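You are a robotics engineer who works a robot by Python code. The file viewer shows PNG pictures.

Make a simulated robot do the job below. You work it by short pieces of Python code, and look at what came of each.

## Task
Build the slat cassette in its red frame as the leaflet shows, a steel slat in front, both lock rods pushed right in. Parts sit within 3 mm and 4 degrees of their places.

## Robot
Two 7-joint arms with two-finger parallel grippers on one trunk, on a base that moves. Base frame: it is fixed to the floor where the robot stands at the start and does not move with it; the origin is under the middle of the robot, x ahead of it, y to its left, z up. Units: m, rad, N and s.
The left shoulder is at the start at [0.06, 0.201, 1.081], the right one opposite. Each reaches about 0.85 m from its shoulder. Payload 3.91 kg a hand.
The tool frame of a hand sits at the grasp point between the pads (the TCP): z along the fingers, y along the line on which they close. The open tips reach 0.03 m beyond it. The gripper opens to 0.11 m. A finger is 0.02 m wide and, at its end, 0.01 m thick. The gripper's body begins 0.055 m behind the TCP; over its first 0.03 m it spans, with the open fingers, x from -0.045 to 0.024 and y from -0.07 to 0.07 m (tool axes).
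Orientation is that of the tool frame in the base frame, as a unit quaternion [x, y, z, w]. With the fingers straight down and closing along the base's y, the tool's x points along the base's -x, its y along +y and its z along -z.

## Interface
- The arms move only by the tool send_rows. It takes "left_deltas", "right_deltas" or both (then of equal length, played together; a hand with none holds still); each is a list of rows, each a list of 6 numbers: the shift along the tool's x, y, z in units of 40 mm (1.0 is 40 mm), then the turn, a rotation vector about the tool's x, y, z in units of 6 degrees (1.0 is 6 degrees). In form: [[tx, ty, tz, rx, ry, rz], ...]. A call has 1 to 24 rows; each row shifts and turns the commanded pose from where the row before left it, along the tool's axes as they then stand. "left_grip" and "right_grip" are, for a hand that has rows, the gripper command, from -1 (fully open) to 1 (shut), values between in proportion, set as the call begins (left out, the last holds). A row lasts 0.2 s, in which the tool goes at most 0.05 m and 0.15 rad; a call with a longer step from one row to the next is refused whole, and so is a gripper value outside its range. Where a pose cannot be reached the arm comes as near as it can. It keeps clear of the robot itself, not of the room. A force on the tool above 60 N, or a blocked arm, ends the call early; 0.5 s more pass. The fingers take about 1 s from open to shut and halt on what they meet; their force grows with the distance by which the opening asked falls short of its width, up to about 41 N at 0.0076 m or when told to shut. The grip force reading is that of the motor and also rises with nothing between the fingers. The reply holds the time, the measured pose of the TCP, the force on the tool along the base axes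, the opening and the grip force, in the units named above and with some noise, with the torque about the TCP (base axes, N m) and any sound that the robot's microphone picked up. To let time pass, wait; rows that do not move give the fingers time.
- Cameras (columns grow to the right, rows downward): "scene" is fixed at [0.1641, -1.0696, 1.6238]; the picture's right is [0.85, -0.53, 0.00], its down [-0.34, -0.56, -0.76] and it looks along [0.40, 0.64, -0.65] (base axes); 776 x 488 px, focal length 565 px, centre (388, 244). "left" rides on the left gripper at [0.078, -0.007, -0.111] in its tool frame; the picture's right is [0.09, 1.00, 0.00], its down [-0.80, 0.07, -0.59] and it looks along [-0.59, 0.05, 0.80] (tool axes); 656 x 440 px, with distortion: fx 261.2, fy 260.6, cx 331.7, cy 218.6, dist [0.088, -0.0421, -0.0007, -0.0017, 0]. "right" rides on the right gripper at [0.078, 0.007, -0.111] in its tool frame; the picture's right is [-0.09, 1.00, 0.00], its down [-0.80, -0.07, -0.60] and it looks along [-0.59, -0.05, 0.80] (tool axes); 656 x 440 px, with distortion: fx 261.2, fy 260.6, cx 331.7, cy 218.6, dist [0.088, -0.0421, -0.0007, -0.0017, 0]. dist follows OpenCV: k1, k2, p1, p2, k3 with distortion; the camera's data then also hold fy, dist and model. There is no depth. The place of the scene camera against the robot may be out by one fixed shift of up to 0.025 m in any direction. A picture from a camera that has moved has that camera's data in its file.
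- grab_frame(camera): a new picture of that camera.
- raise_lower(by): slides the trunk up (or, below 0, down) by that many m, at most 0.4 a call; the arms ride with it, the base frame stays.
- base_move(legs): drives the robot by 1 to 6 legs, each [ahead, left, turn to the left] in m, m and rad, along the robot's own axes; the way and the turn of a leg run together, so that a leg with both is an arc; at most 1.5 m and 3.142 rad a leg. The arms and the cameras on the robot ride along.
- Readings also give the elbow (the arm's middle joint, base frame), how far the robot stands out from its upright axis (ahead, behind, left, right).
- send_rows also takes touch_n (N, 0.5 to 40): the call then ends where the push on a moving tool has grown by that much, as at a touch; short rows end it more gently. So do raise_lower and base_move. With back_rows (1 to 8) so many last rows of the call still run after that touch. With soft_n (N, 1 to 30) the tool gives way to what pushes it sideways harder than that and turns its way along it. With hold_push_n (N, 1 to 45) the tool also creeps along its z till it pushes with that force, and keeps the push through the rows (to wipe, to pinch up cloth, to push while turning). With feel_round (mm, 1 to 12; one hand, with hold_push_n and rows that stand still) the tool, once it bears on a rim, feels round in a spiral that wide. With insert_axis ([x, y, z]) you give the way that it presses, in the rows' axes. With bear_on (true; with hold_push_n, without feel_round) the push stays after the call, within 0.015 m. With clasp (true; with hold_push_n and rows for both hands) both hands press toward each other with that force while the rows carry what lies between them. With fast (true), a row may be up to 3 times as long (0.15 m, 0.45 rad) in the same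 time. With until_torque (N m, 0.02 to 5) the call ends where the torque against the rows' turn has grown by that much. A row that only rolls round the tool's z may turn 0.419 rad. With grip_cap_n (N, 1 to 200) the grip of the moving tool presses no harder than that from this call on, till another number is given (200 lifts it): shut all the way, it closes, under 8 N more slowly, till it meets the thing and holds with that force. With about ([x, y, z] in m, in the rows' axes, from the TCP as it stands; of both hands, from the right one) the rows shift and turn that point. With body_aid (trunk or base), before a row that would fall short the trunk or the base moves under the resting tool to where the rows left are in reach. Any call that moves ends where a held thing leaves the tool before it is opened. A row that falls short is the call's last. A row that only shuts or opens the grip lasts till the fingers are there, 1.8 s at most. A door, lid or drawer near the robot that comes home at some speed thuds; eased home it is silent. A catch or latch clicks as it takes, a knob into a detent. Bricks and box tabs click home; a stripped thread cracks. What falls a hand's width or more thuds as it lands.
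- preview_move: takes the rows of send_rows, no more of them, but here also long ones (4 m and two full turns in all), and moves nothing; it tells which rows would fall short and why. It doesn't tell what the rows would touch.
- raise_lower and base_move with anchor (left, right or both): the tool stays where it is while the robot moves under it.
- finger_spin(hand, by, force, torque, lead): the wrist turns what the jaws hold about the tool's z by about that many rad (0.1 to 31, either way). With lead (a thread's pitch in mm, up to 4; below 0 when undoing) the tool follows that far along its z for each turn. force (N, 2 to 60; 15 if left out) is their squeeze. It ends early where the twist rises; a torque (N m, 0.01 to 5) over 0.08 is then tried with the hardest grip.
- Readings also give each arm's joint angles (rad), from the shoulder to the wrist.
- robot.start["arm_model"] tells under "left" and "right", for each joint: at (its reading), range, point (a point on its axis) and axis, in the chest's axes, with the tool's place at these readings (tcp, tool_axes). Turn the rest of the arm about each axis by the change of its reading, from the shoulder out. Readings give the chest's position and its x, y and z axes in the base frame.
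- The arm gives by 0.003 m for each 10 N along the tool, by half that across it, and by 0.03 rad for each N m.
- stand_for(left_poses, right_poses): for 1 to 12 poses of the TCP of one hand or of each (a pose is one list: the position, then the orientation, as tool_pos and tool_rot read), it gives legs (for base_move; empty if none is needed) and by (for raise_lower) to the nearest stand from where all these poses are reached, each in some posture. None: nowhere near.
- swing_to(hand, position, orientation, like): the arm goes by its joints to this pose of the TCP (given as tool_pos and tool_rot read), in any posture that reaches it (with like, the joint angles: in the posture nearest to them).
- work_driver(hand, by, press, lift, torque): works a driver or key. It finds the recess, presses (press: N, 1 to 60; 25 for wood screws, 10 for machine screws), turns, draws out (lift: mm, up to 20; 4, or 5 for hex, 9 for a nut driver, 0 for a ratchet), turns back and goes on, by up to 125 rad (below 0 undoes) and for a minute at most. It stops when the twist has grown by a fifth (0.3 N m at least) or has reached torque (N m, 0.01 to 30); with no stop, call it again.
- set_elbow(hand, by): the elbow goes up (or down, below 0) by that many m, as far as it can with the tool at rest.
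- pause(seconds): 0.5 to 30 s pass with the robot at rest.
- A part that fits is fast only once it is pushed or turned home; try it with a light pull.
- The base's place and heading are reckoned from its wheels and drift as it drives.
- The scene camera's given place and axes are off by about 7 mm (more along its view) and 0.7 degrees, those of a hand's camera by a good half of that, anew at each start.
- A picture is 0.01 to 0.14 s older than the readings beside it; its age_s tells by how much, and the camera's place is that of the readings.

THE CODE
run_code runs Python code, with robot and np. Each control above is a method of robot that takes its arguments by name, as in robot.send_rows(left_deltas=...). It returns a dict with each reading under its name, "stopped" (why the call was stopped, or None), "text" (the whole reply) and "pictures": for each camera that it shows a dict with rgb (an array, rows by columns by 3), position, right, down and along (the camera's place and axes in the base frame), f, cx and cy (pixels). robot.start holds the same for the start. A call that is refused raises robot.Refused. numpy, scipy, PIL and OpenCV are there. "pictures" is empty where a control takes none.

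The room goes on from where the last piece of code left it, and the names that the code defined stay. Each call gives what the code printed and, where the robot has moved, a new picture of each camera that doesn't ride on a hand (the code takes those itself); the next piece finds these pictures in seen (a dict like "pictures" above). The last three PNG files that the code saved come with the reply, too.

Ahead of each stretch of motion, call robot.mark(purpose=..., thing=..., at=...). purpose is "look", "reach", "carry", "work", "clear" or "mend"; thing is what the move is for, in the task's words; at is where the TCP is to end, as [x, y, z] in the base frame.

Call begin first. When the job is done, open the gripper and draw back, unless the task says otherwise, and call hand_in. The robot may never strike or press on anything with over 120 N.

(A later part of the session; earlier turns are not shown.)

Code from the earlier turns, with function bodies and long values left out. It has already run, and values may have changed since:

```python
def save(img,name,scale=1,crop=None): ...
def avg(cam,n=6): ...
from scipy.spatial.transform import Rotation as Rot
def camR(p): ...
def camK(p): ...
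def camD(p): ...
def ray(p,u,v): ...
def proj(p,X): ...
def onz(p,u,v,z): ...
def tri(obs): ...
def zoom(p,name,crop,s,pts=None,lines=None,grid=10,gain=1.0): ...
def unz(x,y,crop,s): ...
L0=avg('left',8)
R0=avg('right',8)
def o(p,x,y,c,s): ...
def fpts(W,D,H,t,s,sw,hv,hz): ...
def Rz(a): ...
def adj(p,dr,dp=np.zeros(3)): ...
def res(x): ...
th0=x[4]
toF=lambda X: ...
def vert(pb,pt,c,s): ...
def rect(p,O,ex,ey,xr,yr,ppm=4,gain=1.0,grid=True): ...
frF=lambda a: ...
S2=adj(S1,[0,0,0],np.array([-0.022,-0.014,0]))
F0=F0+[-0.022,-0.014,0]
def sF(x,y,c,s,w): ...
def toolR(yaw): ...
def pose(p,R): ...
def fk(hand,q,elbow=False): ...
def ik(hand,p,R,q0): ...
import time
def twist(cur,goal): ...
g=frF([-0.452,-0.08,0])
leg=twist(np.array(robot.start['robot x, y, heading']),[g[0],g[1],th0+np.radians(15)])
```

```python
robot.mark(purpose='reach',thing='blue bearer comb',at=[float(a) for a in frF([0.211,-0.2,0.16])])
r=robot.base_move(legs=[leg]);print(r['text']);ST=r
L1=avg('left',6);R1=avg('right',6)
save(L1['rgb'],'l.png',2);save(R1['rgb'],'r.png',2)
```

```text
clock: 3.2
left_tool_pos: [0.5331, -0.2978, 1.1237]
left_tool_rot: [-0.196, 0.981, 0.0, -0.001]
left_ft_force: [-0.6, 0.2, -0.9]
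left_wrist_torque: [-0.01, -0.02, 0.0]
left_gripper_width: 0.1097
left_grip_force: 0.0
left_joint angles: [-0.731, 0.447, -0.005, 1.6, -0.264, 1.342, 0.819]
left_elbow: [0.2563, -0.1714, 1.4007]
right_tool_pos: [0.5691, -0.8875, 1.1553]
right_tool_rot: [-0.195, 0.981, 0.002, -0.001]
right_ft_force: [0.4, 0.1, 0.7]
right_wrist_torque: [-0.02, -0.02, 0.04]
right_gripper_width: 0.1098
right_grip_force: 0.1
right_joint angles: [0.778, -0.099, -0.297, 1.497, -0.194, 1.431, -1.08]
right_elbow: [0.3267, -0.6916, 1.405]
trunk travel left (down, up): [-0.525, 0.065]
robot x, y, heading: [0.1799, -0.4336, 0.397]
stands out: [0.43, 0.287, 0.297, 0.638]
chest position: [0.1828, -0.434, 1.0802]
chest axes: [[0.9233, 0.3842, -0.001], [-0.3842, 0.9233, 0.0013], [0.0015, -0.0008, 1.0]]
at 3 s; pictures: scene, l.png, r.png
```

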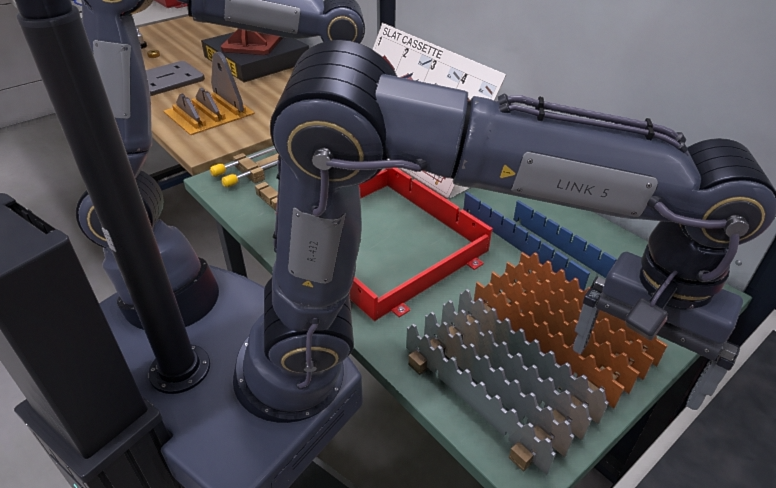

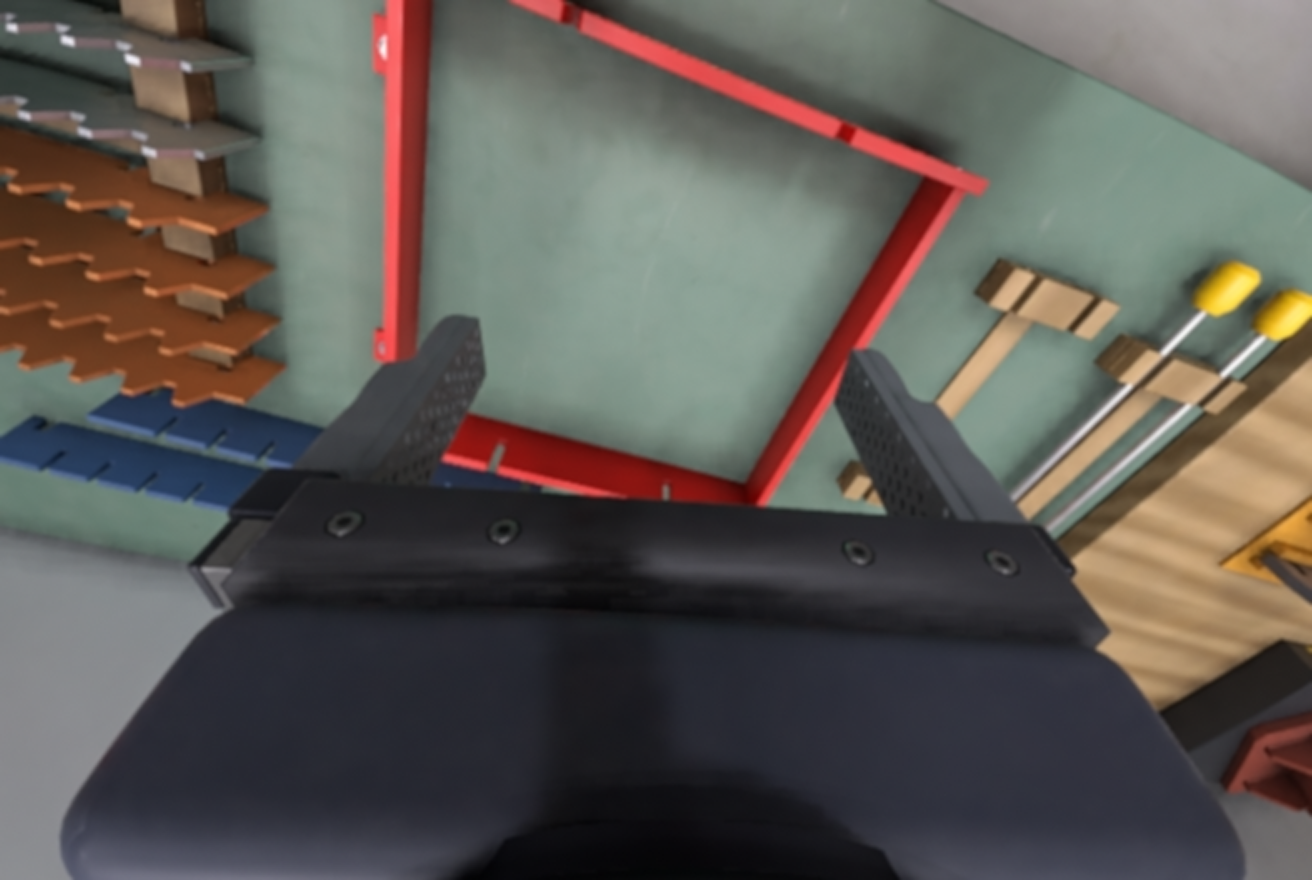

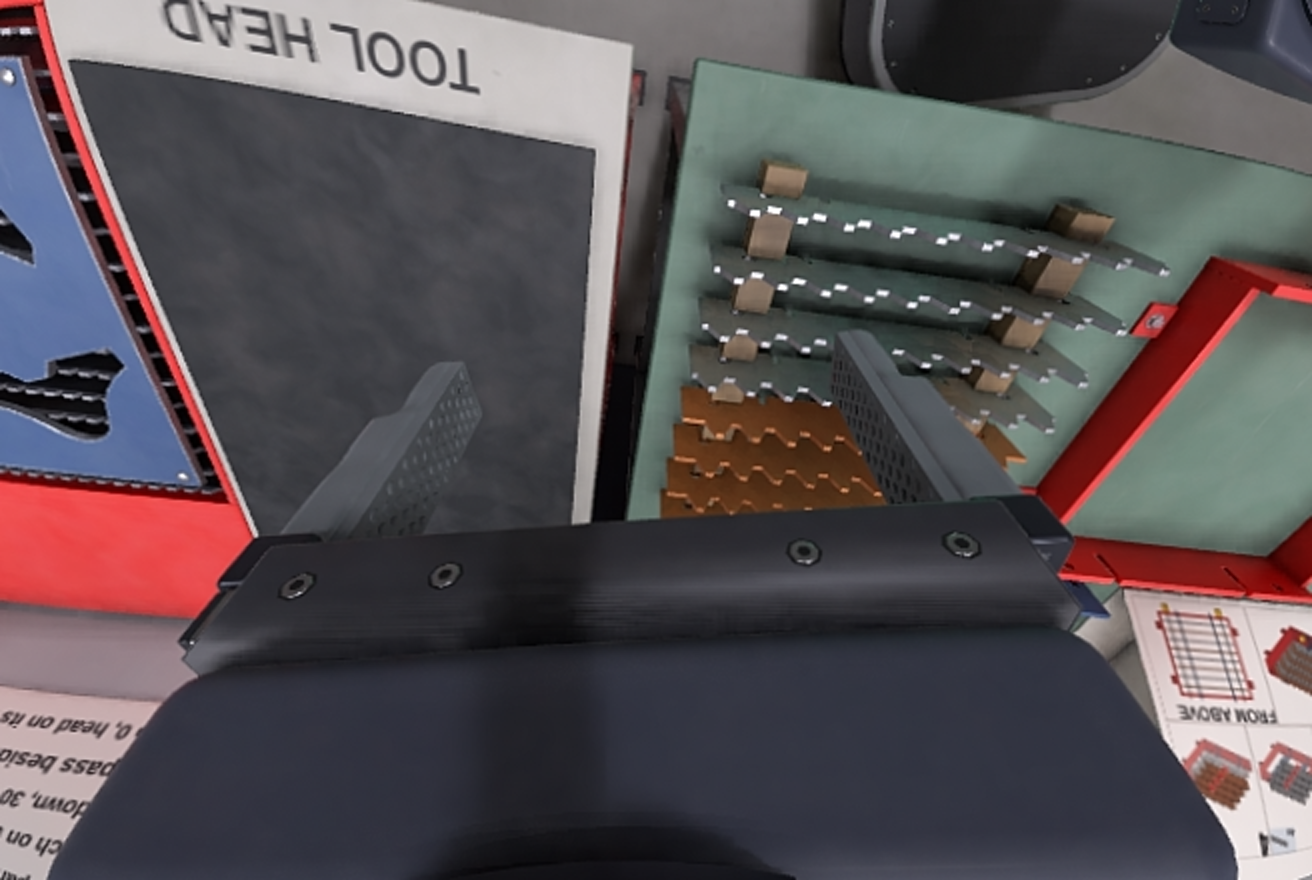

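```python
for i in range(4):
    r=robot.grab_frame(camera='right');p=r['pictures']['right'];print(list(r.keys()),p['position'],p['right'],p['along'])
print(ST['right_tool_pos'],ST['right_tool_rot'])
for st,ps in ((robot.start,(L0,R0)),(ST,(L1,R1))):
  for h,p in zip(('left','right'),ps):
    Rt=Rot.from_quat(st[h+'_tool_rot']).as_matrix();print(h,Rt.T@(p['position']-st[h+'_tool_pos']),(camR(p)@Rt).ravel())
```

```text
['stopped', 'text', 'taken', 'pictures'] [ 0.4945 -0.9131  1.2659] [-0.3018  0.9534  0.0035] [ 0.563   0.1812 -0.8063]
['stopped', 'text', 'taken', 'pictures'] [ 0.4945 -0.9131  1.2659] [-0.3018  0.9534  0.0035] [ 0.563   0.1812 -0.8063]
['stopped', 'text', 'taken', 'pictures'] [ 0.4945 -0.9131  1.2659] [-0.3018  0.9534  0.0035] [ 0.563   0.1812 -0.8063]
['stopped', 'text', 'taken', 'pictures'] [ 0.4945 -0.9131  1.2659] [-0.3018  0.9534  0.0035] [ 0.563   0.1812 -0.8063]
[0.5691, -0.8875, 1.1553] [-0.195, 0.981, 0.002, -0.001]
left [ 0.08   -0.0072 -0.112 ] [ 0.0868  0.9962  0.0024 -0.8001  0.0712 -0.5956 -0.5935  0.0498  0.8033]
right [ 0.077   0.0039 -0.1123] [-0.0871  0.9962 -0.0016 -0.8009 -0.0709 -0.5946 -0.5925 -0.0505  0.804 ]
left [ 0.0759 -0.0067 -0.1114] [ 0.0885  0.9961 -0.0035 -0.8016  0.0691 -0.5939 -0.5913  0.0553  0.8046]
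right [ 0.0788  0.0054 -0.1105] [-0.0858  0.9963  0.0007 -0.8025 -0.0687 -0.5927 -0.5905 -0.0514  0.8054]
at 3 s; pictures: none, as the robot has not moved
```

```python
for i in range(5):
    time.sleep(0.15)
    r=robot.grab_frame(camera='right');p=r['pictures']['right'];print(r['taken'],p['position'],p['right'],p['along'],p['age_s'])
print(R0['position'],R1['position'])
r=robot.preview_move(right_deltas=[[0,0,0,0,0,0]]);print(r)
```

```text
[ 0.4945 -0.9131  1.2659] [-0.3018  0.9534  0.0035] [ 0.563   0.1812 -0.8063] 0.032
 [ 0.4945 -0.9131  1.2659] [-0.3018  0.9534  0.0035] [ 0.563   0.1812 -0.8063] 0.032
 [ 0.4945 -0.9131  1.2659] [-0.3018  0.9534  0.0035] [ 0.563   0.1812 -0.8063] 0.032
 [ 0.4945 -0.9131  1.2659] [-0.3018  0.9534  0.0035] [ 0.563   0.1812 -0.8063] 0.032
 [ 0.4945 -0.9131  1.2659] [-0.3018  0.9534  0.0035] [ 0.563   0.1812 -0.8063] 0.032
[ 0.1049 -0.5625  1.2673] [ 0.4945 -0.9131  1.2659]
{'stopped': None, 'text': 'every row is in reach', 'every row is in reach': '', 'pictures': {}}
at 3 s; pictures: scene
```

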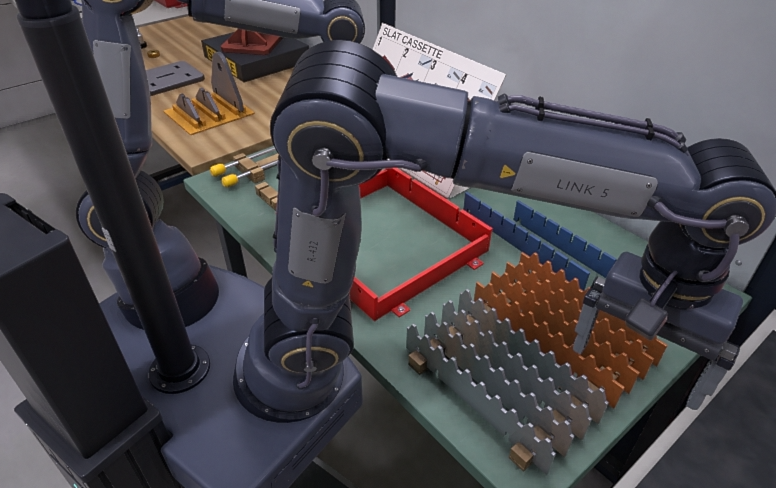

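```python
src=r'''
import numpy as np, cv2
from scipy.spatial.transform import Rotation as Rot
from scipy.optimize import least_squares
from scipy.ndimage import map_coordinates, gaussian_filter1d
from PIL import Image
def rv(v): return Rot.from_rotvec(v).as_matrix()
def T4(R,t):
    T=np.eye(4);T[:3,:3]=R;T[:3,3]=t;return T
def inv(T): return T4(T[:3,:3].T,-T[:3,:3].T@T[:3,3])
def D6(x): return T4(rv(x[3:6]),x[:3])
def log6(T): return np.r_[T[:3,3],Rot.from_matrix(T[:3,:3]).as_rotvec()]
def app(T,X): return np.asarray(X)@T[:3,:3].T+T[:3,3]
# shape parameters, mm
SH=dict(W=330.,D=311.,H=60.,t=8.,Hs=45.,fs=76.,fw=7.5,fb=22.,fc=1.0,
 cL=336.,cH=50.,ct=6.,cp=34.,cw=6.,cb=28.,cc=1.0,cn=151.5,cnw=9.5,cnd=12.,cnc=1.5,
 sL=306.,sH=52.,sT=70.,st=5.,sp=30.6,stw=6.,sbw=22.,snw=7.5,snd=12.,snc=1.5,ut=5.)
def top_slot(x,w,H,b,c): return [(x+w/2+c,H),(x+w/2,H-2*c),(x+w/2,b),(x-w/2,b),(x-w/2,H-2*c),(x-w/2-c,H)]
def bot_slot(x,w,d,c): return [(x-w/2-c,0),(x-w/2,2*c),(x-w/2,d),(x+w/2,d),(x+w/2,2*c),(x+w/2+c,0)]
def shape(kind,s):
    if kind=='wall':
        a=s['W']/2;P=[(-a,0),(a,0),(a,s['H'])]+top_slot(s['fs'],s['fw'],s['H'],s['fb'],s['fc'])+top_slot(-s['fs'],s['fw'],s['H'],s['fb'],s['fc'])+[(-a,s['H'])];t=s['t']
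    elif kind=='side':
        a=s['D']/2-s['t'];P=[(-a,0),(a,0),(a,s['Hs']),(-a,s['Hs'])];t=s['t']
    elif kind=='comb':
        a=s['cL']/2;P=[(-a,0)]+bot_slot(-s['cn'],s['cnw'],s['cnd'],s['cnc'])+bot_slot(s['cn'],s['cnw'],s['cnd'],s['cnc'])+[(a,0),(a,s['cH'])]
        for k in range(8): P+=top_slot((3.5-k)*s['cp'],s['cw'],s['cH'],s['cb'],s['cc'])
        P+=[(-a,s['cH'])];t=s['ct']
    else:
        a=s['sL']/2;P=[(-a,0)]+bot_slot(-s['fs'],s['snw'],s['snd'],s['snc'])+bot_slot(s['fs'],s['snw'],s['snd'],s['snc'])+[(a,0),(a,s['sH'])]
        n=10 if kind=='steel' else 9
        for k in range(n):
            x=((n-1)/2-k)*s['sp'];P+=[(x+s['sbw']/2,s['sH']),(x+s['stw']/2,s['sT']),(x-s['stw']/2,s['sT']),(x-s['sbw']/2,s['sH'])]
        P+=[(-a,s['sH'])];t=s['st'] if kind=='steel' else s['ut']
    return np.array(P)/1000,t/1000
def verts(kind,s):
    P,t=shape(kind,s);n=len(P)
    return np.r_[np.c_[P[:,0],np.full(n,-t/2),P[:,1]],np.c_[P[:,0],np.full(n,t/2),P[:,1]]]
def plateT(u,v,w,yaw,lean=0,pitch=0): return T4(rv([0,0,yaw])@rv([lean,0,0])@rv([0,pitch,0]),[u,v,w])
def frame_objs(s):
    a=(s['D']-s['t'])/2000;b=(s['W']-s['t'])/2000
    return {'front':('wall',plateT(-a,0,0,np.pi/2)),'back':('wall',plateT(a,0,0,np.pi/2)),'sl':('side',plateT(0,b,0,0)),'sr':('side',plateT(0,-b,0,0))}
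COL={'wall':((250,80,82),(150,25,25)),'side':((250,80,82),(150,25,25)),'comb':((90,112,165),(38,55,95)),'steel':((215,215,230),(92,97,102)),'cu':((215,125,75),(128,64,34))}
TAB=np.array((122,148,134.))
def inpoly(P,x,z):
    A=P;B=np.roll(P,-1,0);x=x[:,None];z=z[:,None]
    with np.errstate(all='ignore'):
        c=((A[:,1]>z)!=(B[:,1]>z))&(x<(B[:,0]-A[:,0])*(z-A[:,1])/(B[:,1]-A[:,1])+A[:,0])
    return c.sum(1)%2==1
def cast(objs,s,O,Dd):
    N=len(Dd);best=np.full(N,np.inf);oid=np.full(N,-1);nrm=np.zeros((N,3))
    for i,(kind,T) in enumerate(objs.values()):
        P,t=shape(kind,s);Ti=inv(T);o=app(Ti,O);d=Dd@Ti[:3,:3].T;d=np.where(abs(d)<1e-12,1e-12,d)
        lo=np.array([P[:,0].min(),-t/2,0]);hi=np.array([P[:,0].max(),t/2,P[:,1].max()])
        a=(lo-o)/d;b=(hi-o)/d;mn=np.minimum(a,b);mx=np.maximum(a,b);s0=mn.max(1);s1=mx.min(1)
        k=np.where((s0<s1)&(s1>0)&(s0<best))[0]
        if not len(k): continue
        dk=d[k];y0=mn[k,1];y1=mx[k,1]
        face=(y0>0)&inpoly(P,o[0]+dk[:,0]*y0,o[2]+dk[:,2]*y0)
        E=np.roll(P,-1,0)-P;w=P-[o[0],o[2]]
        den=dk[:,0:1]*E[:,1]-dk[:,2:3]*E[:,0]
        with np.errstate(all='ignore'):
            ss=(w[:,0]*E[:,1]-w[:,1]*E[:,0])/den;ff=(w[:,0]*dk[:,2:3]-w[:,1]*dk[:,0:1])/den
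        ss=np.where((ff>=0)&(ff<=1)&(ss>np.maximum(y0,0)[:,None])&(ss<y1[:,None]),ss,np.inf)
        j=ss.argmin(1);sh=np.where(face,y0,ss.min(1))
        En=np.c_[E[:,1],np.zeros(len(E)),-E[:,0]];En/=np.linalg.norm(En,axis=1)[:,None]+1e-12
        n=np.where(face[:,None],np.c_[0*y0,-np.sign(dk[:,1]),0*y0],En[j])@T[:3,:3].T
        m=sh<best[k];best[k[m]]=sh[m];oid[k[m]]=i;nrm[k[m]]=n[m]
    return best,oid,nrm
def intr(p): return (p['f'],p.get('fy',p['f']),p['cx'],p['cy'],*np.array(p.get('dist',np.zeros(5)),float))
def pj(K,Tc,X):
    c=app(inv(Tc),X);x=c[...,0]/c[...,2];y=c[...,1]/c[...,2];fx,fy,cx,cy,k1,k2,p1,p2,k3=K;r2=x*x+y*y
    f=1+k1*r2+k2*r2**2
    uv=np.stack([fx*(x*f+2*p1*x*y+p2*(r2+2*x*x))+cx,fy*(y*f+p1*(r2+2*y*y)+2*p2*x*y)+cy],-1)
    return np.where(((c[...,2]>0.01)&(r2<2.6))[...,None],uv,-1e4)
def rays(K,Tc,uv):
    M=np.array([[K[0],0,K[2]],[0,K[1],K[3]],[0,0,1.]])
    n=cv2.undistortPointsIter(np.array(uv,float).reshape(-1,1,2),M,np.array(K[4:]),None,None,(3,30,1e-8))[:,0]
    d=np.c_[n,np.ones(len(n))]@Tc[:3,:3].T;return d/np.linalg.norm(d,axis=1)[:,None]
def colour(objs,oid,nrm):
    c=np.tile(TAB,(len(oid),1))
    for i,(kind,T) in enumerate(objs.values()):
        m=oid==i;a=np.clip((nrm[m,2]-0.25)/0.75,0,1)[:,None]**1.5;c[m]=a*COL[kind][0]+(1-a)*np.array(COL[kind][1])
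    return c
def samples(view,Tc,objs,s,step=3.0,use=None):
    K=view['K'];H,W=view['rgb'].shape[:2];out=[]
    for name,(kind,T) in objs.items():
        if use is not None and name not in use: continue
        V=app(T,verts(kind,s));n=len(V)//2;uv=pj(K,Tc,V)
        ed=[(i,(i+1)%n) for i in range(n)]+[(n+i,n+(i+1)%n) for i in range(n)]+[(i,n+i) for i in range(n)]
        for a,b in ed:
            L=np.linalg.norm(uv[a]-uv[b]) if min(uv[a,0],uv[b,0])>-1e3 else np.linalg.norm(V[a]-V[b])*1200
            if L<2.5: continue
            m=int(np.clip((L-2)//(step if L<25 else 2*step),1,70))
            for f in ((np.arange(m)+.5)/m*(L-2)+1)/L: out.append((name,a,b,f,V[a]*(1-f)+V[b]*f,V[b]-V[a]))
    if not out: return None
    X=np.array([o[4] for o in out]);E=np.array([o[5] for o in out]);E/=np.linalg.norm(E,axis=1)[:,None]
    uv=pj(K,Tc,X);tg=pj(K,Tc,X+1e-4*E)-uv;tg/=np.linalg.norm(tg,axis=1)[:,None]+1e-12;nn=np.c_[-tg[:,1],tg[:,0]]
    ok=(uv[:,0]>5)&(uv[:,0]<W-6)&(uv[:,1]>5)&(uv[:,1]<H-6);k=np.where(ok)[0]
    if view.get('mask') is not None: k=k[view['mask'][uv[k,1].round().astype(int),uv[k,0].round().astype(int)]==0]
    if not len(k): return None
    O=Tc[:3,3];dd=X[k]-O;ds=np.linalg.norm(dd,axis=1);b,_,_=cast(objs,s,O,dd/ds[:,None]);k=k[b>ds-0.0006]
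    if not len(k): return None
    cs=[]
    for off in (-1.6,-.3,.3,1.6):
        b,oid,nrm=cast(objs,s,O,rays(K,Tc,uv[k]+off*nn[k]));cs.append(colour(objs,oid,nrm))
    dc=cs[2]-cs[1];nd=np.linalg.norm(dc,axis=1)
    g=(nd>35)&(np.linalg.norm(cs[0]-cs[1],axis=1)<.4*nd)&(np.linalg.norm(cs[3]-cs[2],axis=1)<.4*nd);k=k[g]
    if not len(k): return None
    return dict(name=np.array([out[i][0] for i in k]),a=np.array([out[i][1] for i in k]),b=np.array([out[i][2] for i in k]),f=np.array([out[i][3] for i in k]),uv=uv[k],n=nn[k],dc=dc[g])
def measure(view,sm,R):
    im=view['rgb'].astype(np.float32);off=np.arange(-R-2,R+2.01,.25);n=sm['n'];tg=np.c_[n[:,1],-n[:,0]];nd=np.linalg.norm(sm['dc'],axis=1);d=sm['dc']/nd[:,None];pr=0
    for tt in (-.7,0,.7):
        q=sm['uv'][:,None]+off[None,:,None]*n[:,None]+tt*tg[:,None]
        pr=pr+sum(map_coordinates(im[...,c],[q[...,1],q[...,0]],order=1,mode='nearest')*d[:,c:c+1] for c in range(3))/3
    g=gaussian_filter1d(pr,2.6,axis=1,order=1)*4;gw=g*np.exp(-.5*(off/(1.2*R))**2);gw[:,abs(off)>R]=-1e9
    j=gw.argmax(1);i=np.arange(len(j))
    for it in range(3): j=np.clip(j+(g[i,j+1]>g[i,j]).astype(int)-(g[i,j-1]>g[i,j]).astype(int),2,len(off)-3)
    a,b,c=g[i,j-1],g[i,j],g[i,j+1];pk=(b>=a)&(b>=c);dl=np.clip(.5*(a-c)/np.minimum(a-2*b+c,-1e-6),-1,1);o=off[j]+.25*dl
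    ok=pk&(b>np.maximum(4,.07*nd));sm={k:v[ok] for k,v in sm.items()};sm['obs']=sm['uv']+o[ok,None]*sm['n'];sm['w']=np.clip(b[ok]/22,.25,1)
    sm['idx']={nm:np.where(sm['name']==nm)[0] for nm in set(sm['name'])};return sm
def resid(view,sm,Tc,objs,VV):
    X=np.zeros((len(sm['f']),3))
    for nm,k in sm['idx'].items():
        kind,T=objs[nm];V=VV[kind];f=sm['f'][k,None];X[k]=app(T,V[sm['a'][k]]*(1-f)+V[sm['b'][k]]*f)
    return ((pj(view['K'],Tc,X)-sm['obs'])*sm['n']).sum(1)
def allverts(s): return {k:verts(k,s) for k in COL}
def fit(views,build,x0,Rs=(6,4,2.5,2),prior=None,verbose=True):
    # build(x)->(list of (Tc,objs), shape); prior(x)->residuals
    x=np.array(x0,float)
    for R in Rs:
        vs,s=build(x);sms=[]
        for v,(Tc,ob) in zip(views,vs):
            sm=samples(v,Tc,ob,s,use=v.get('use'));sms.append(None if sm is None else measure(v,sm,R))
        sc=max(.4,R/5)
        def fn(x):
            vs,s=build(x);VV=allverts(s);r=[]
            for v,sm,(Tc,ob) in zip(views,sms,vs):
                if sm is None: continue
                e=resid(v,sm,Tc,ob,VV);r.append(sm['w']*np.sign(e)*sc*np.sqrt(np.log1p((e/sc)**2)))
            if prior: r.append(prior(x))
            return np.concatenate(r)
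        so=least_squares(fn,x,x_scale='jac',max_nfev=12,method='trf',diff_step=None);x=so.x
    vs,s=build(x);VV=allverts(s)
    for v,sm,(Tc,ob) in zip(views,sms,vs):
        v['sm']=sm;v['Tc']=Tc;v['objs']=ob
        if verbose and sm is not None:
            e=resid(v,sm,Tc,ob,VV);print(v.get('name'),len(e),'med|e| %.2f'%np.median(abs(e)),'inl %.2f'%np.mean(abs(e)<.8))
    try: sd=np.sqrt(np.diag(np.linalg.inv(so.jac.T@so.jac)))*.5
    except Exception: sd=None
    return x,sd
def overlay(view,Tc,objs,s,name,crop=None,sc=2,gain=1.1,pts=None):
    H,W=view['rgb'].shape[:2];x0,y0,x1,y1=crop or (0,0,W,H)
    im=cv2.resize(np.clip(view['rgb'][y0:y1,x0:x1]*gain,0,255).astype(np.uint8),None,fx=sc,fy=sc,interpolation=cv2.INTER_CUBIC)
    Xs=[]
    for kind,T in objs.values():
        V=app(T,verts(kind,s));n=len(V)//2
        for a,b in [(i,(i+1)%n) for i in range(n)]+[(n+i,n+(i+1)%n) for i in range(n)]+[(i,n+i) for i in range(n)]:
            dist=np.linalg.norm((V[a]+V[b])/2-Tc[:3,3]);m=int(np.clip(np.linalg.norm(V[a]-V[b])/dist*view['K'][0]*sc/4,2,900));Xs.append(np.linspace(V[a],V[b],m))
    X=np.vstack(Xs);uv=pj(view['K'],Tc,X);k=np.where((uv[:,0]>x0)&(uv[:,0]<x1-1)&(uv[:,1]>y0)&(uv[:,1]<y1-1))[0]
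    if view.get('mask') is not None: k=k[view['mask'][uv[k,1].round().astype(int),uv[k,0].round().astype(int)]==0]
    dd=X[k]-Tc[:3,3];ds=np.linalg.norm(dd,axis=1);b,_,_=cast(objs,s,Tc[:3,3],dd/ds[:,None]);k=k[b>ds-.0006]
    q=((uv[k]-[x0,y0]+.5)*sc-.5).round().astype(int);im[q[:,1],q[:,0]]=(255,255,0);im[np.minimum(q[:,1]+1,im.shape[0]-1),q[:,0]]=(255,255,0)
    if pts is not None:
        for a in ((pj(view['K'],Tc,np.array(pts))-[x0,y0]+.5)*sc-.5).round().astype(int): cv2.drawMarker(im,(int(a[0]),int(a[1])),(0,255,0),cv2.MARKER_CROSS,9,1)
    if name: Image.fromarray(im).save(name)
    return im
'''
open('mf.py','w').write(src);exec(src)
TF=T4(Rz(th0),F0)
def camT(p): return T4(camR(p).T,p['position'])
def mkview(p,name,mask=None): return dict(rgb=p['rgb'],K=intr(p),name=name,mask=mask,Trep=camT(p))
PO={'c1':[0.2114,-0.2002,np.pi/2-0.044,0],'c2':[0.2784,-0.296,np.pi/2-0.021,0]}
for i in range(8): PO['s%d'%i]=[-0.150+0.0432*i,-0.402,np.pi/2,0]
KIND={'c1':'comb','c2':'comb',**{'s%d'%i:('steel' if i<4 else 'cu') for i in range(8)}}
def world(PO,s):
    ob=frame_objs(s)
    for k,a in PO.items(): ob[k]=(KIND[k],plateT(a[0],a[1],a[4] if len(a)>4 else 0,a[2],a[3]))
    return ob
vS=mkview(S2,'S0');TS=inv(TF)@vS['Trep']
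names=list(PO)
def build(x):
    po={k:x[6+4*i:10+4*i] for i,k in enumerate(names)};return [(TS@D6(x[:6]),world(po,SH))],SH
x0=np.r_[np.zeros(6),np.concatenate([PO[k] for k in names])]
t0=time.time();x,sd=fit([vS],build,x0,Rs=(2.5,2,1.5),prior=lambda x:np.r_[x[:6]*20,x[9::4]*30]);print(time.time()-t0,x[:6]);print(x[6:].reshape(-1,4))
PO={k:list(x[6+4*i:10+4*i]) for i,k in enumerate(names)};TS=vS['Tc']
overlay(vS,TS,vS['objs'],SH,'a.png',(265,150,685,488),4)
```

```text
S0 1095 med|e| 0.15 inl 0.95
3.5859158039093018 [-0.0005  0.0011  0.0025  0.0011  0.0007 -0.0017]
[[ 0.211  -0.1996  1.5258  0.0134]
 [ 0.2774 -0.2962  1.5498  0.0331]
 [-0.1481 -0.4004  1.572  -0.0188]
 [-0.1058 -0.4005  1.5721 -0.0115]
 [-0.0634 -0.4007  1.5725 -0.0039]
 [-0.0202 -0.4008  1.5725 -0.0068]
 [ 0.0233 -0.4008  1.5723 -0.0157]
 [ 0.0661 -0.4006  1.5729 -0.0141]
 [ 0.1089 -0.4007  1.5724 -0.0123]
 [ 0.1517 -0.4009  1.5719 -0.0107]]
at 3 s; pictures: a.png
```

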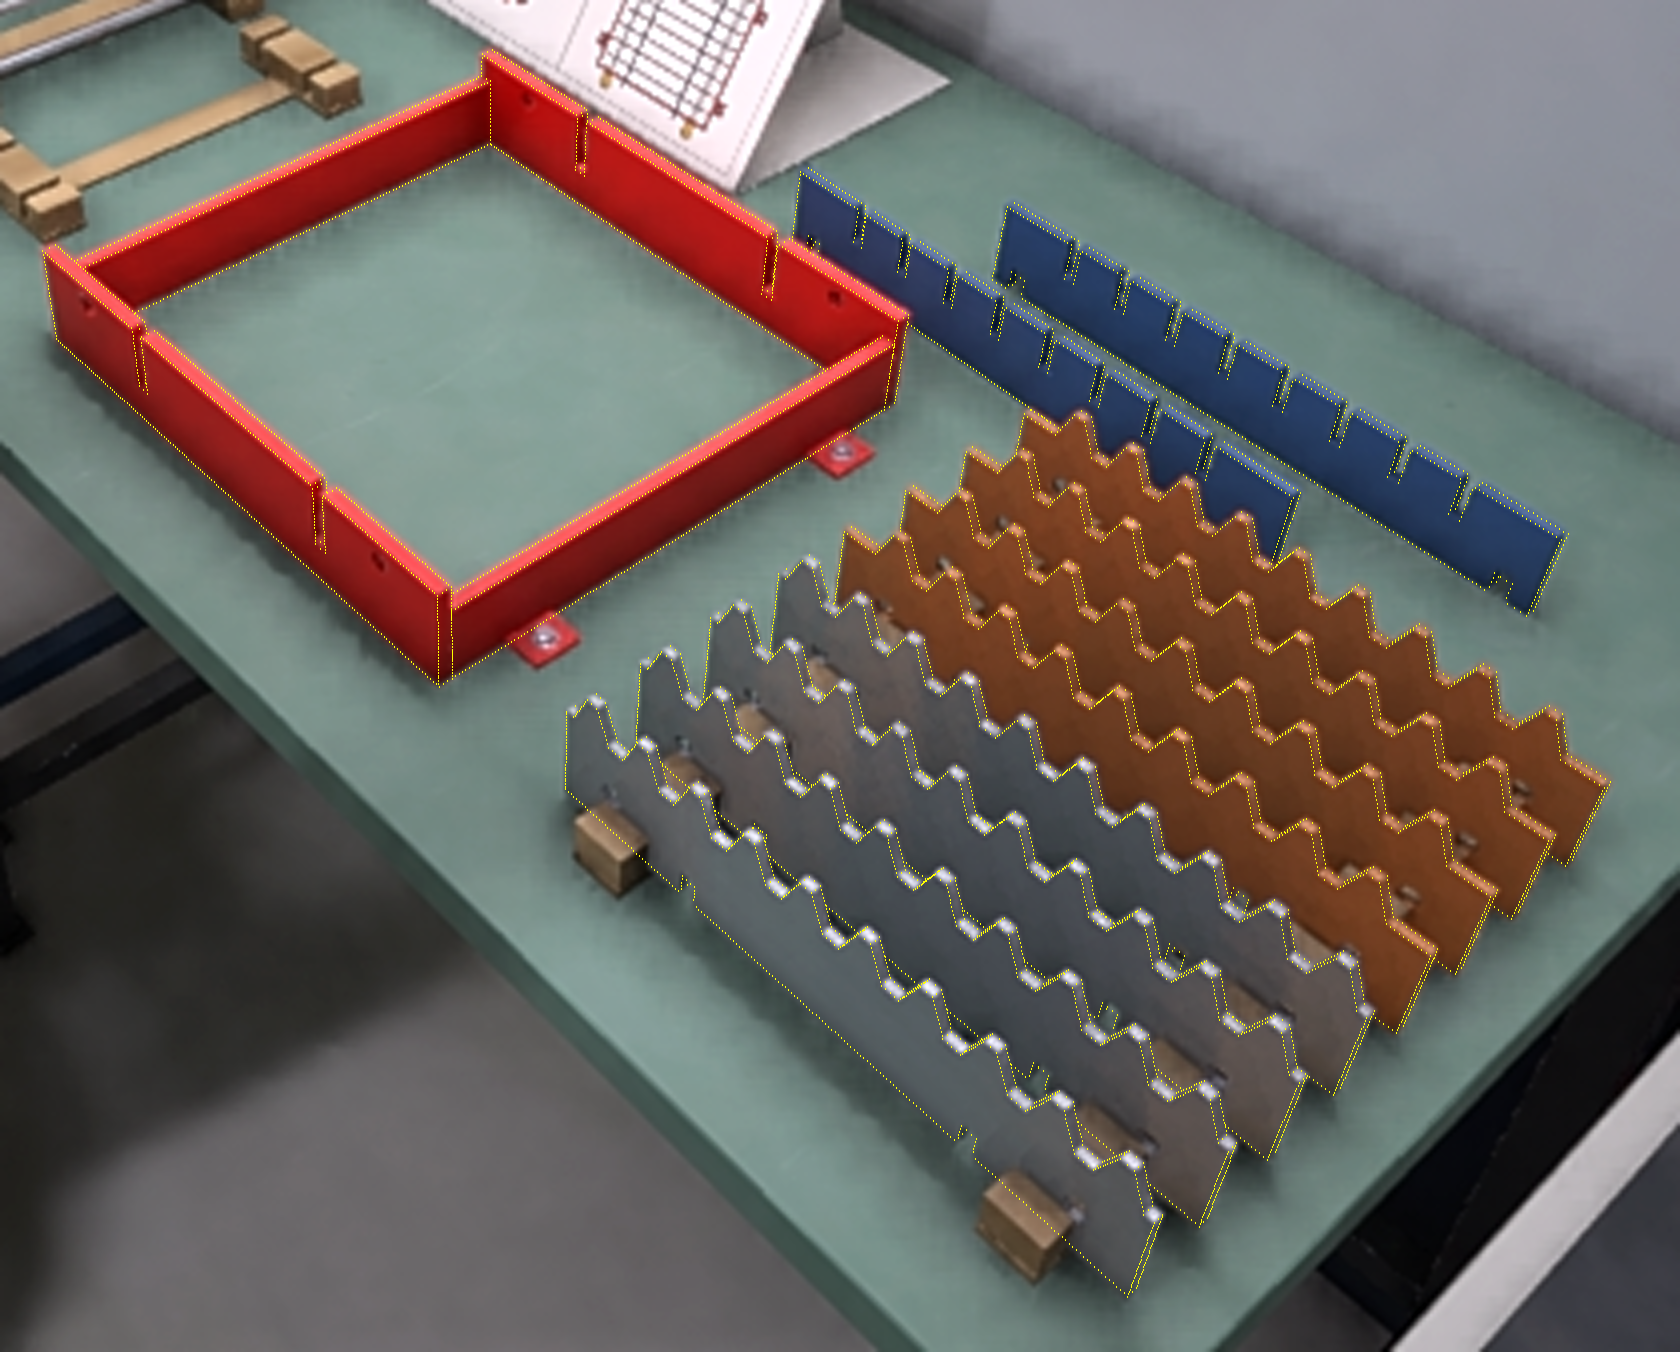

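```python
def nomHE(h):
    sg=1 if h=='left' else -1
    M=np.array([[sg*0.0872,0.9962,0],[-0.8012,sg*0.0701,-0.5942],[-0.5919,sg*0.0518,0.8043]]);U,_,Vt=np.linalg.svd(M)
    return T4((U@Vt).T,[0.078,-sg*0.007,-0.111])
HE0={h:nomHE(h) for h in ('left','right')};HE=dict(HE0)
BODY={'right':[(20,440),(25,420),(92,335),(88,320),(108,287),(128,264),(160,263),(485,245),(520,244),(540,268),(545,302),(545,318),(620,420),(622,440)],
      'left':[(28,440),(28,405),(98,308),(92,282),(112,252),(132,230),(175,233),(525,258),(540,285),(558,316),(555,325),(624,420),(624,440)]}
def gmask(h,w,K):
    m=np.zeros((440,656),np.uint8);cv2.fillPoly(m,[np.array(BODY[h],np.int32)],1)
    for sg in (-1,1):
        for (z0,z1,t0,t1) in ((0.0,0.031,0.012,0.011),(-0.06,0.004,0.022,0.018)):
            X=np.array([(x,sg*(w/2+y),z) for x in (-.0115,.0115) for z,t in ((z0,t0),(z1,t1)) for y in (0,t)])
            cv2.fillConvexPoly(m,cv2.convexHull(pj(K,HE[h],X).round().astype(np.int32)),1)
    return cv2.dilate(m,np.ones((9,9),np.uint8))
def hview(h,p,name,w):
    v=mkview(p,name,gmask(h,w,intr(p)));v['hand']=h;v['w']=w;return v
vL0=hview('left',L0,'L0',.11);vR0=hview('right',R0,'R0',.11);vL1=hview('left',L1,'L1',.11);vR1=hview('right',R1,'R1',.11)
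def locate(v,T0,ob,Rs=(10,6,4,2.5,2),pw=(30,100),verbose=True):
    x,sd=fit([v],lambda x:([(T0@D6(x),ob)],SH),np.zeros(6),Rs=Rs,prior=lambda x:np.r_[x[:3]*pw[0],x[3:]*pw[1]*.3],verbose=verbose)
    if verbose: print('  d',x,'sd',sd)
    return v['Tc']
OB=world(PO,SH);ims=[]
for v in (vL0,vR0,vL1,vR1):
    locate(v,inv(TF)@v['Trep'],OB);im=overlay(v,v['Tc'],OB,SH,None,sc=2);ims.append(im)
    m=cv2.resize(v['mask'],None,fx=2,fy=2,interpolation=cv2.INTER_NEAREST);im[m>0]=im[m>0]*.7+40
Image.fromarray(np.vstack([ims[0][:700],ims[1][300:700]])).save('a.png');Image.fromarray(np.vstack([ims[2][:600],ims[3][100:700]])).save('b.png')
```

```text
L0 226 med|e| 0.27 inl 0.91
  d [-0.005   0.0013 -0.     -0.0122  0.008   0.0075] sd [0.0007 0.0007 0.0014 0.0016 0.0022 0.0014]
R0 25 med|e| 0.06 inl 1.00
  d [ 0.0019 -0.0069  0.0042  0.0015  0.0021  0.0044] sd [0.0094 0.0066 0.0081 0.0112 0.0126 0.0033]
L1 541 med|e| 0.68 inl 0.54
  d [-0.0187 -0.0119  0.0022 -0.0298  0.0181 -0.006 ] sd [0.0004 0.0006 0.0002 0.0013 0.0008 0.0005]
R1 518 med|e| 0.24 inl 0.87
  d [-0.0104 -0.003   0.0028  0.007   0.0032  0.0064] sd [0.0003 0.0005 0.0003 0.0011 0.0007 0.0004]
at 3 s; pictures: a.png, b.png
```

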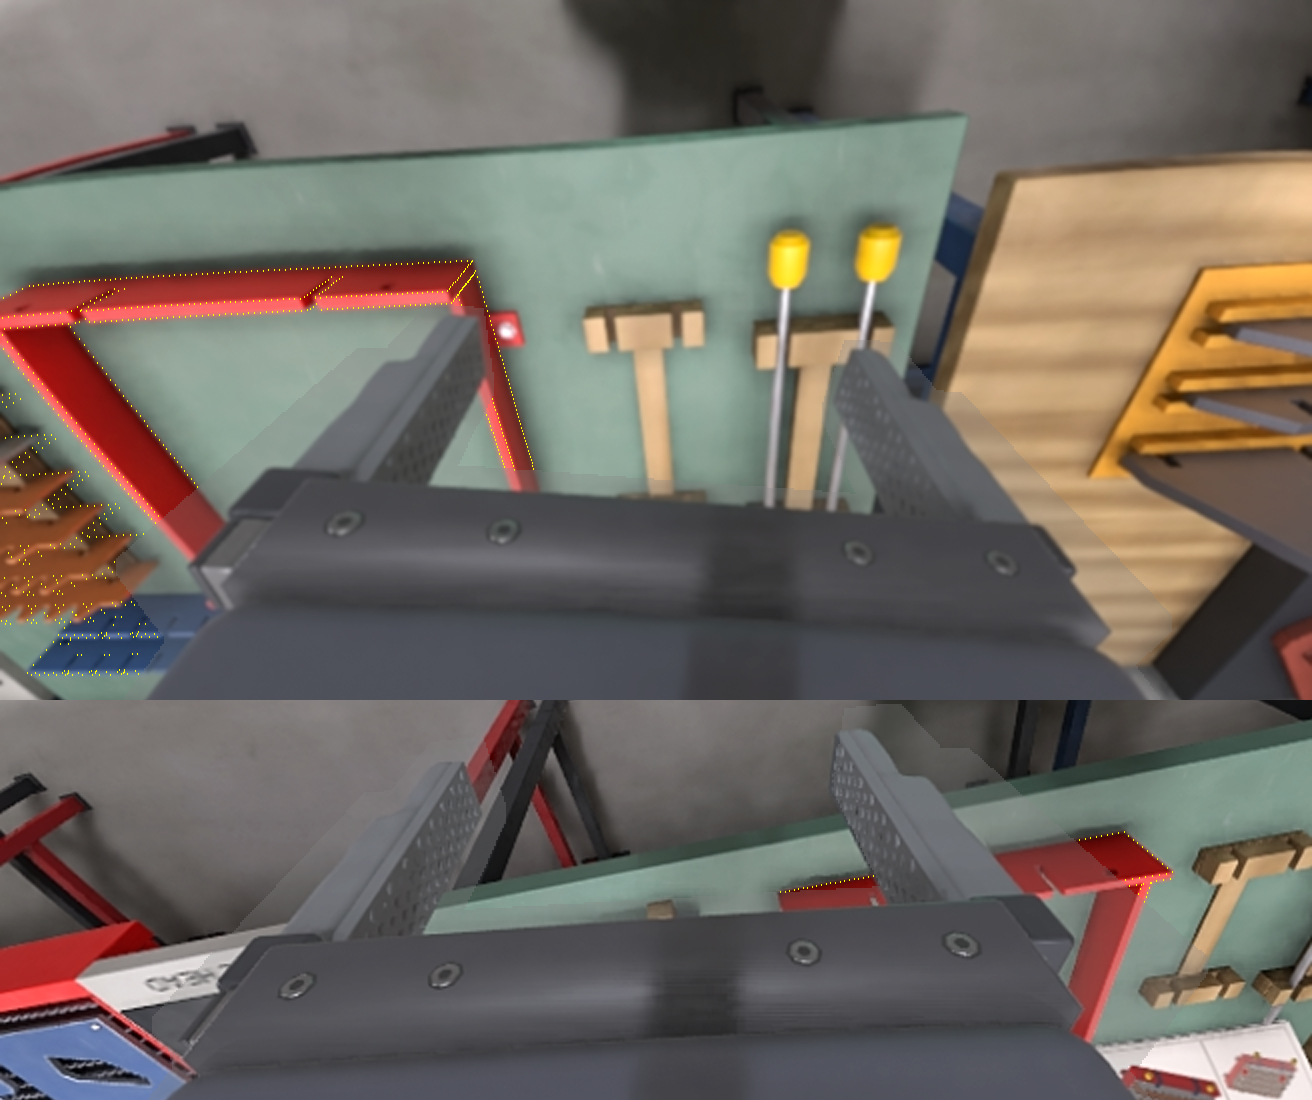

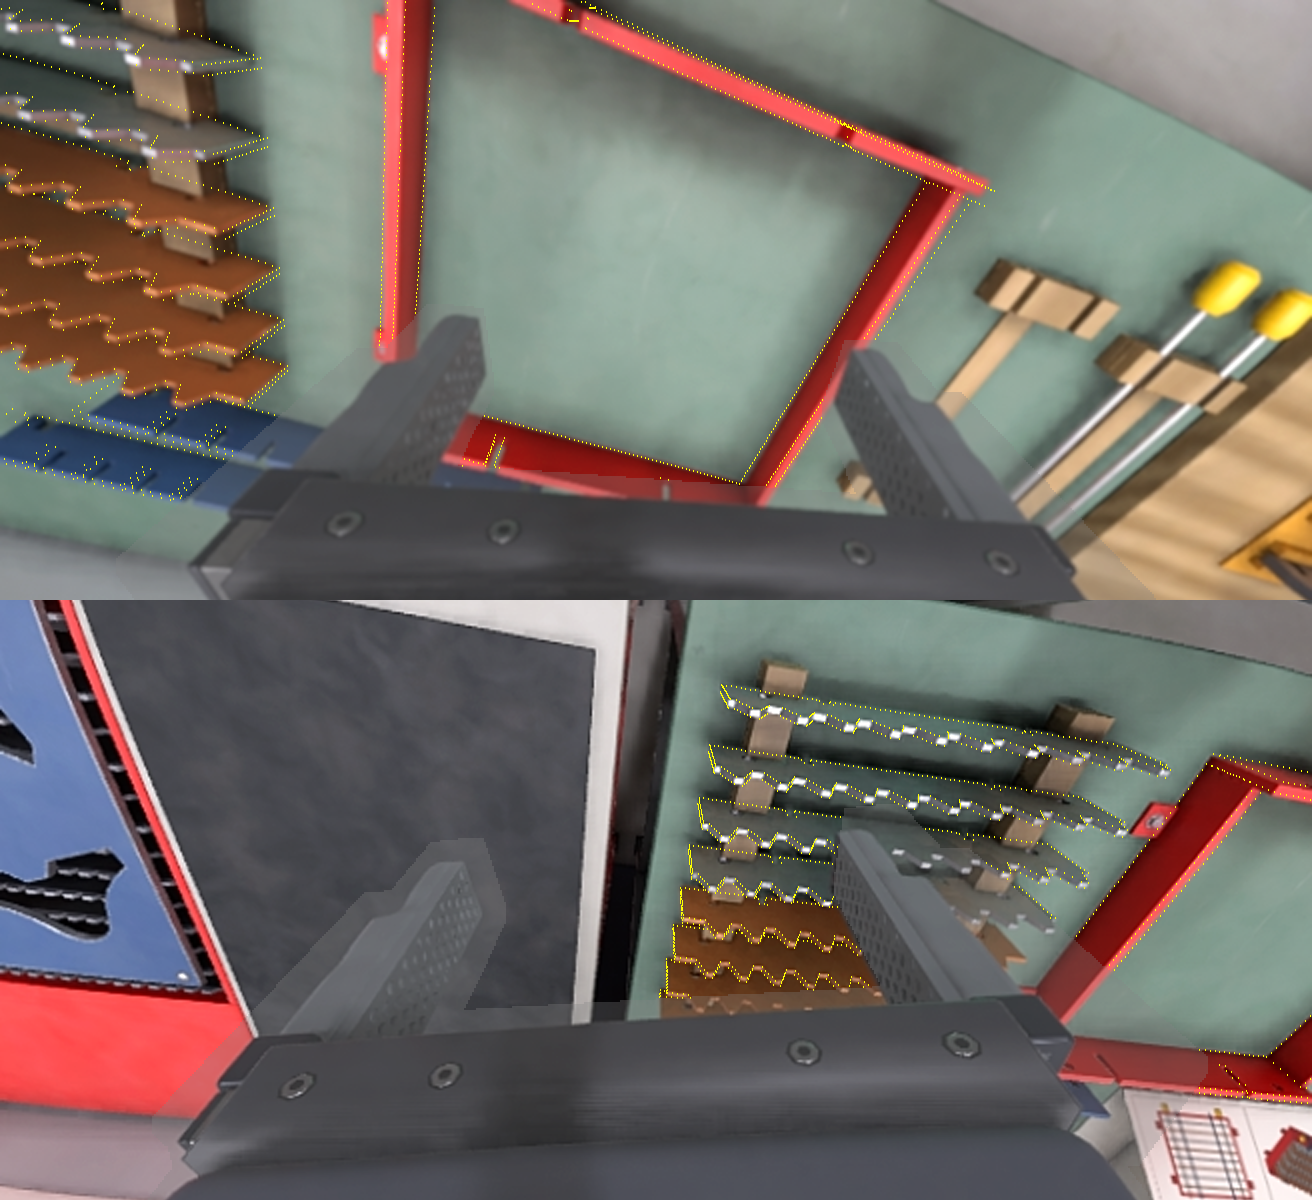

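```python
FR=['front','back','sl','sr']
vL1['use']=FR;T=locate(vL1,inv(TF)@vL1['Trep']@D6([-.01,0,0,0,0,0]),OB,Rs=(14,10,6,4,2.5));vL1['use']=None;T=locate(vL1,T,OB,Rs=(3,2,2));print(log6(inv(inv(TF)@vL1['Trep'])@T))
overlay(vL1,T,OB,SH,'a.png',(0,0,656,300),2)
def tips(w): return [(x,sg*w/2,z) for x in (-.01,.01) for sg in (-1,1) for z in (.03,)]
for nm,v,h,cr in (('b.png',vR1,'right',((190,160,260,240),(400,150,470,230))),('c.png',vL0,'left',((190,140,260,220),(400,155,470,235)))):
    Image.fromarray(np.hstack([overlay({**v,'mask':None},HE[h],{'x':('side',plateT(0,0,-5,0))},SH,None,c,10,1.6,tips(.1098)) for c in cr])).save(nm)
```

```text
L1 225 med|e| 0.18 inl 0.97
  d [ 0.0012 -0.0039  0.0011 -0.0122 -0.0069  0.0045] sd [0.001  0.0005 0.0002 0.0013 0.002  0.0013]
L1 396 med|e| 0.25 inl 0.80
  d [ 0.0002  0.0007  0.0001  0.0016  0.0005 -0.0025] sd [0.0003 0.0005 0.0002 0.0013 0.0007 0.0004]
[-0.0086 -0.0032  0.0011 -0.0106 -0.0064  0.0019]
at 3 s; pictures: a.png, b.png, c.png
```

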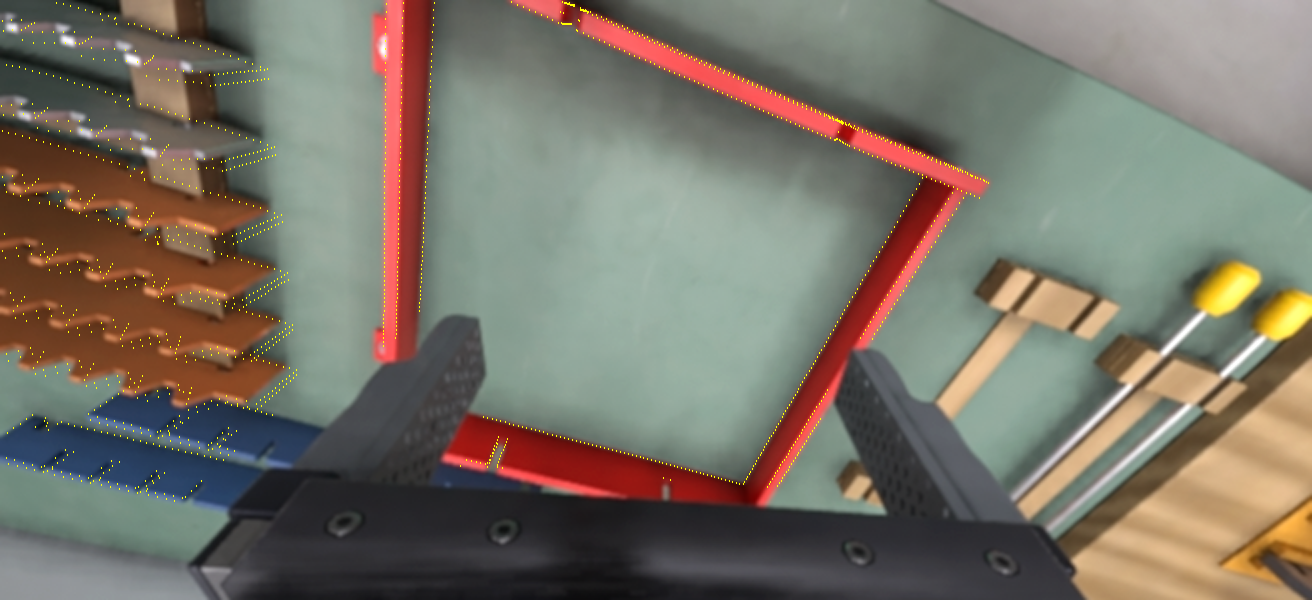

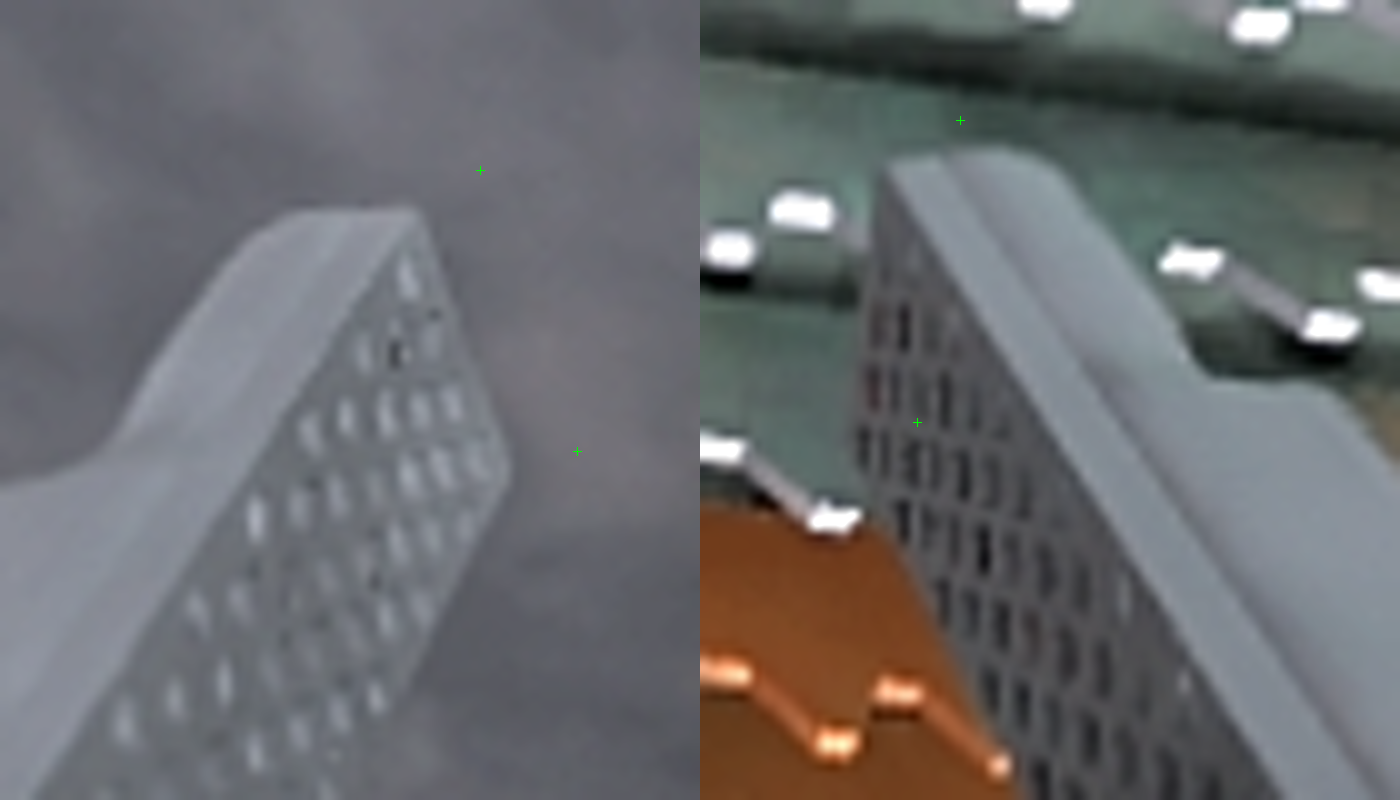

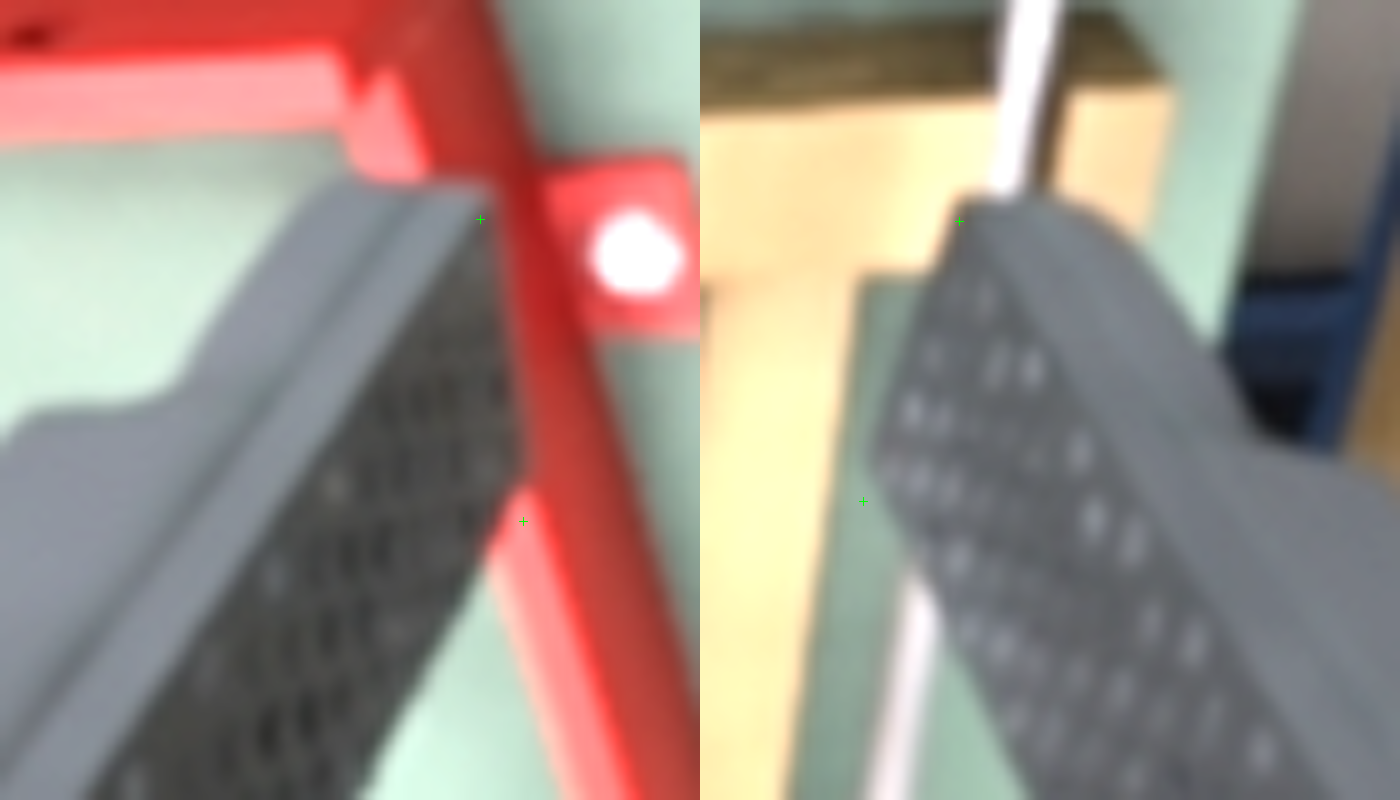

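```python
zoom(L1,'a.png',(0,0,230,260),6);zoom(L1,'b.png',(210,0,510,260),5)
```

```text
at 3 s; pictures: a.png, b.png
```

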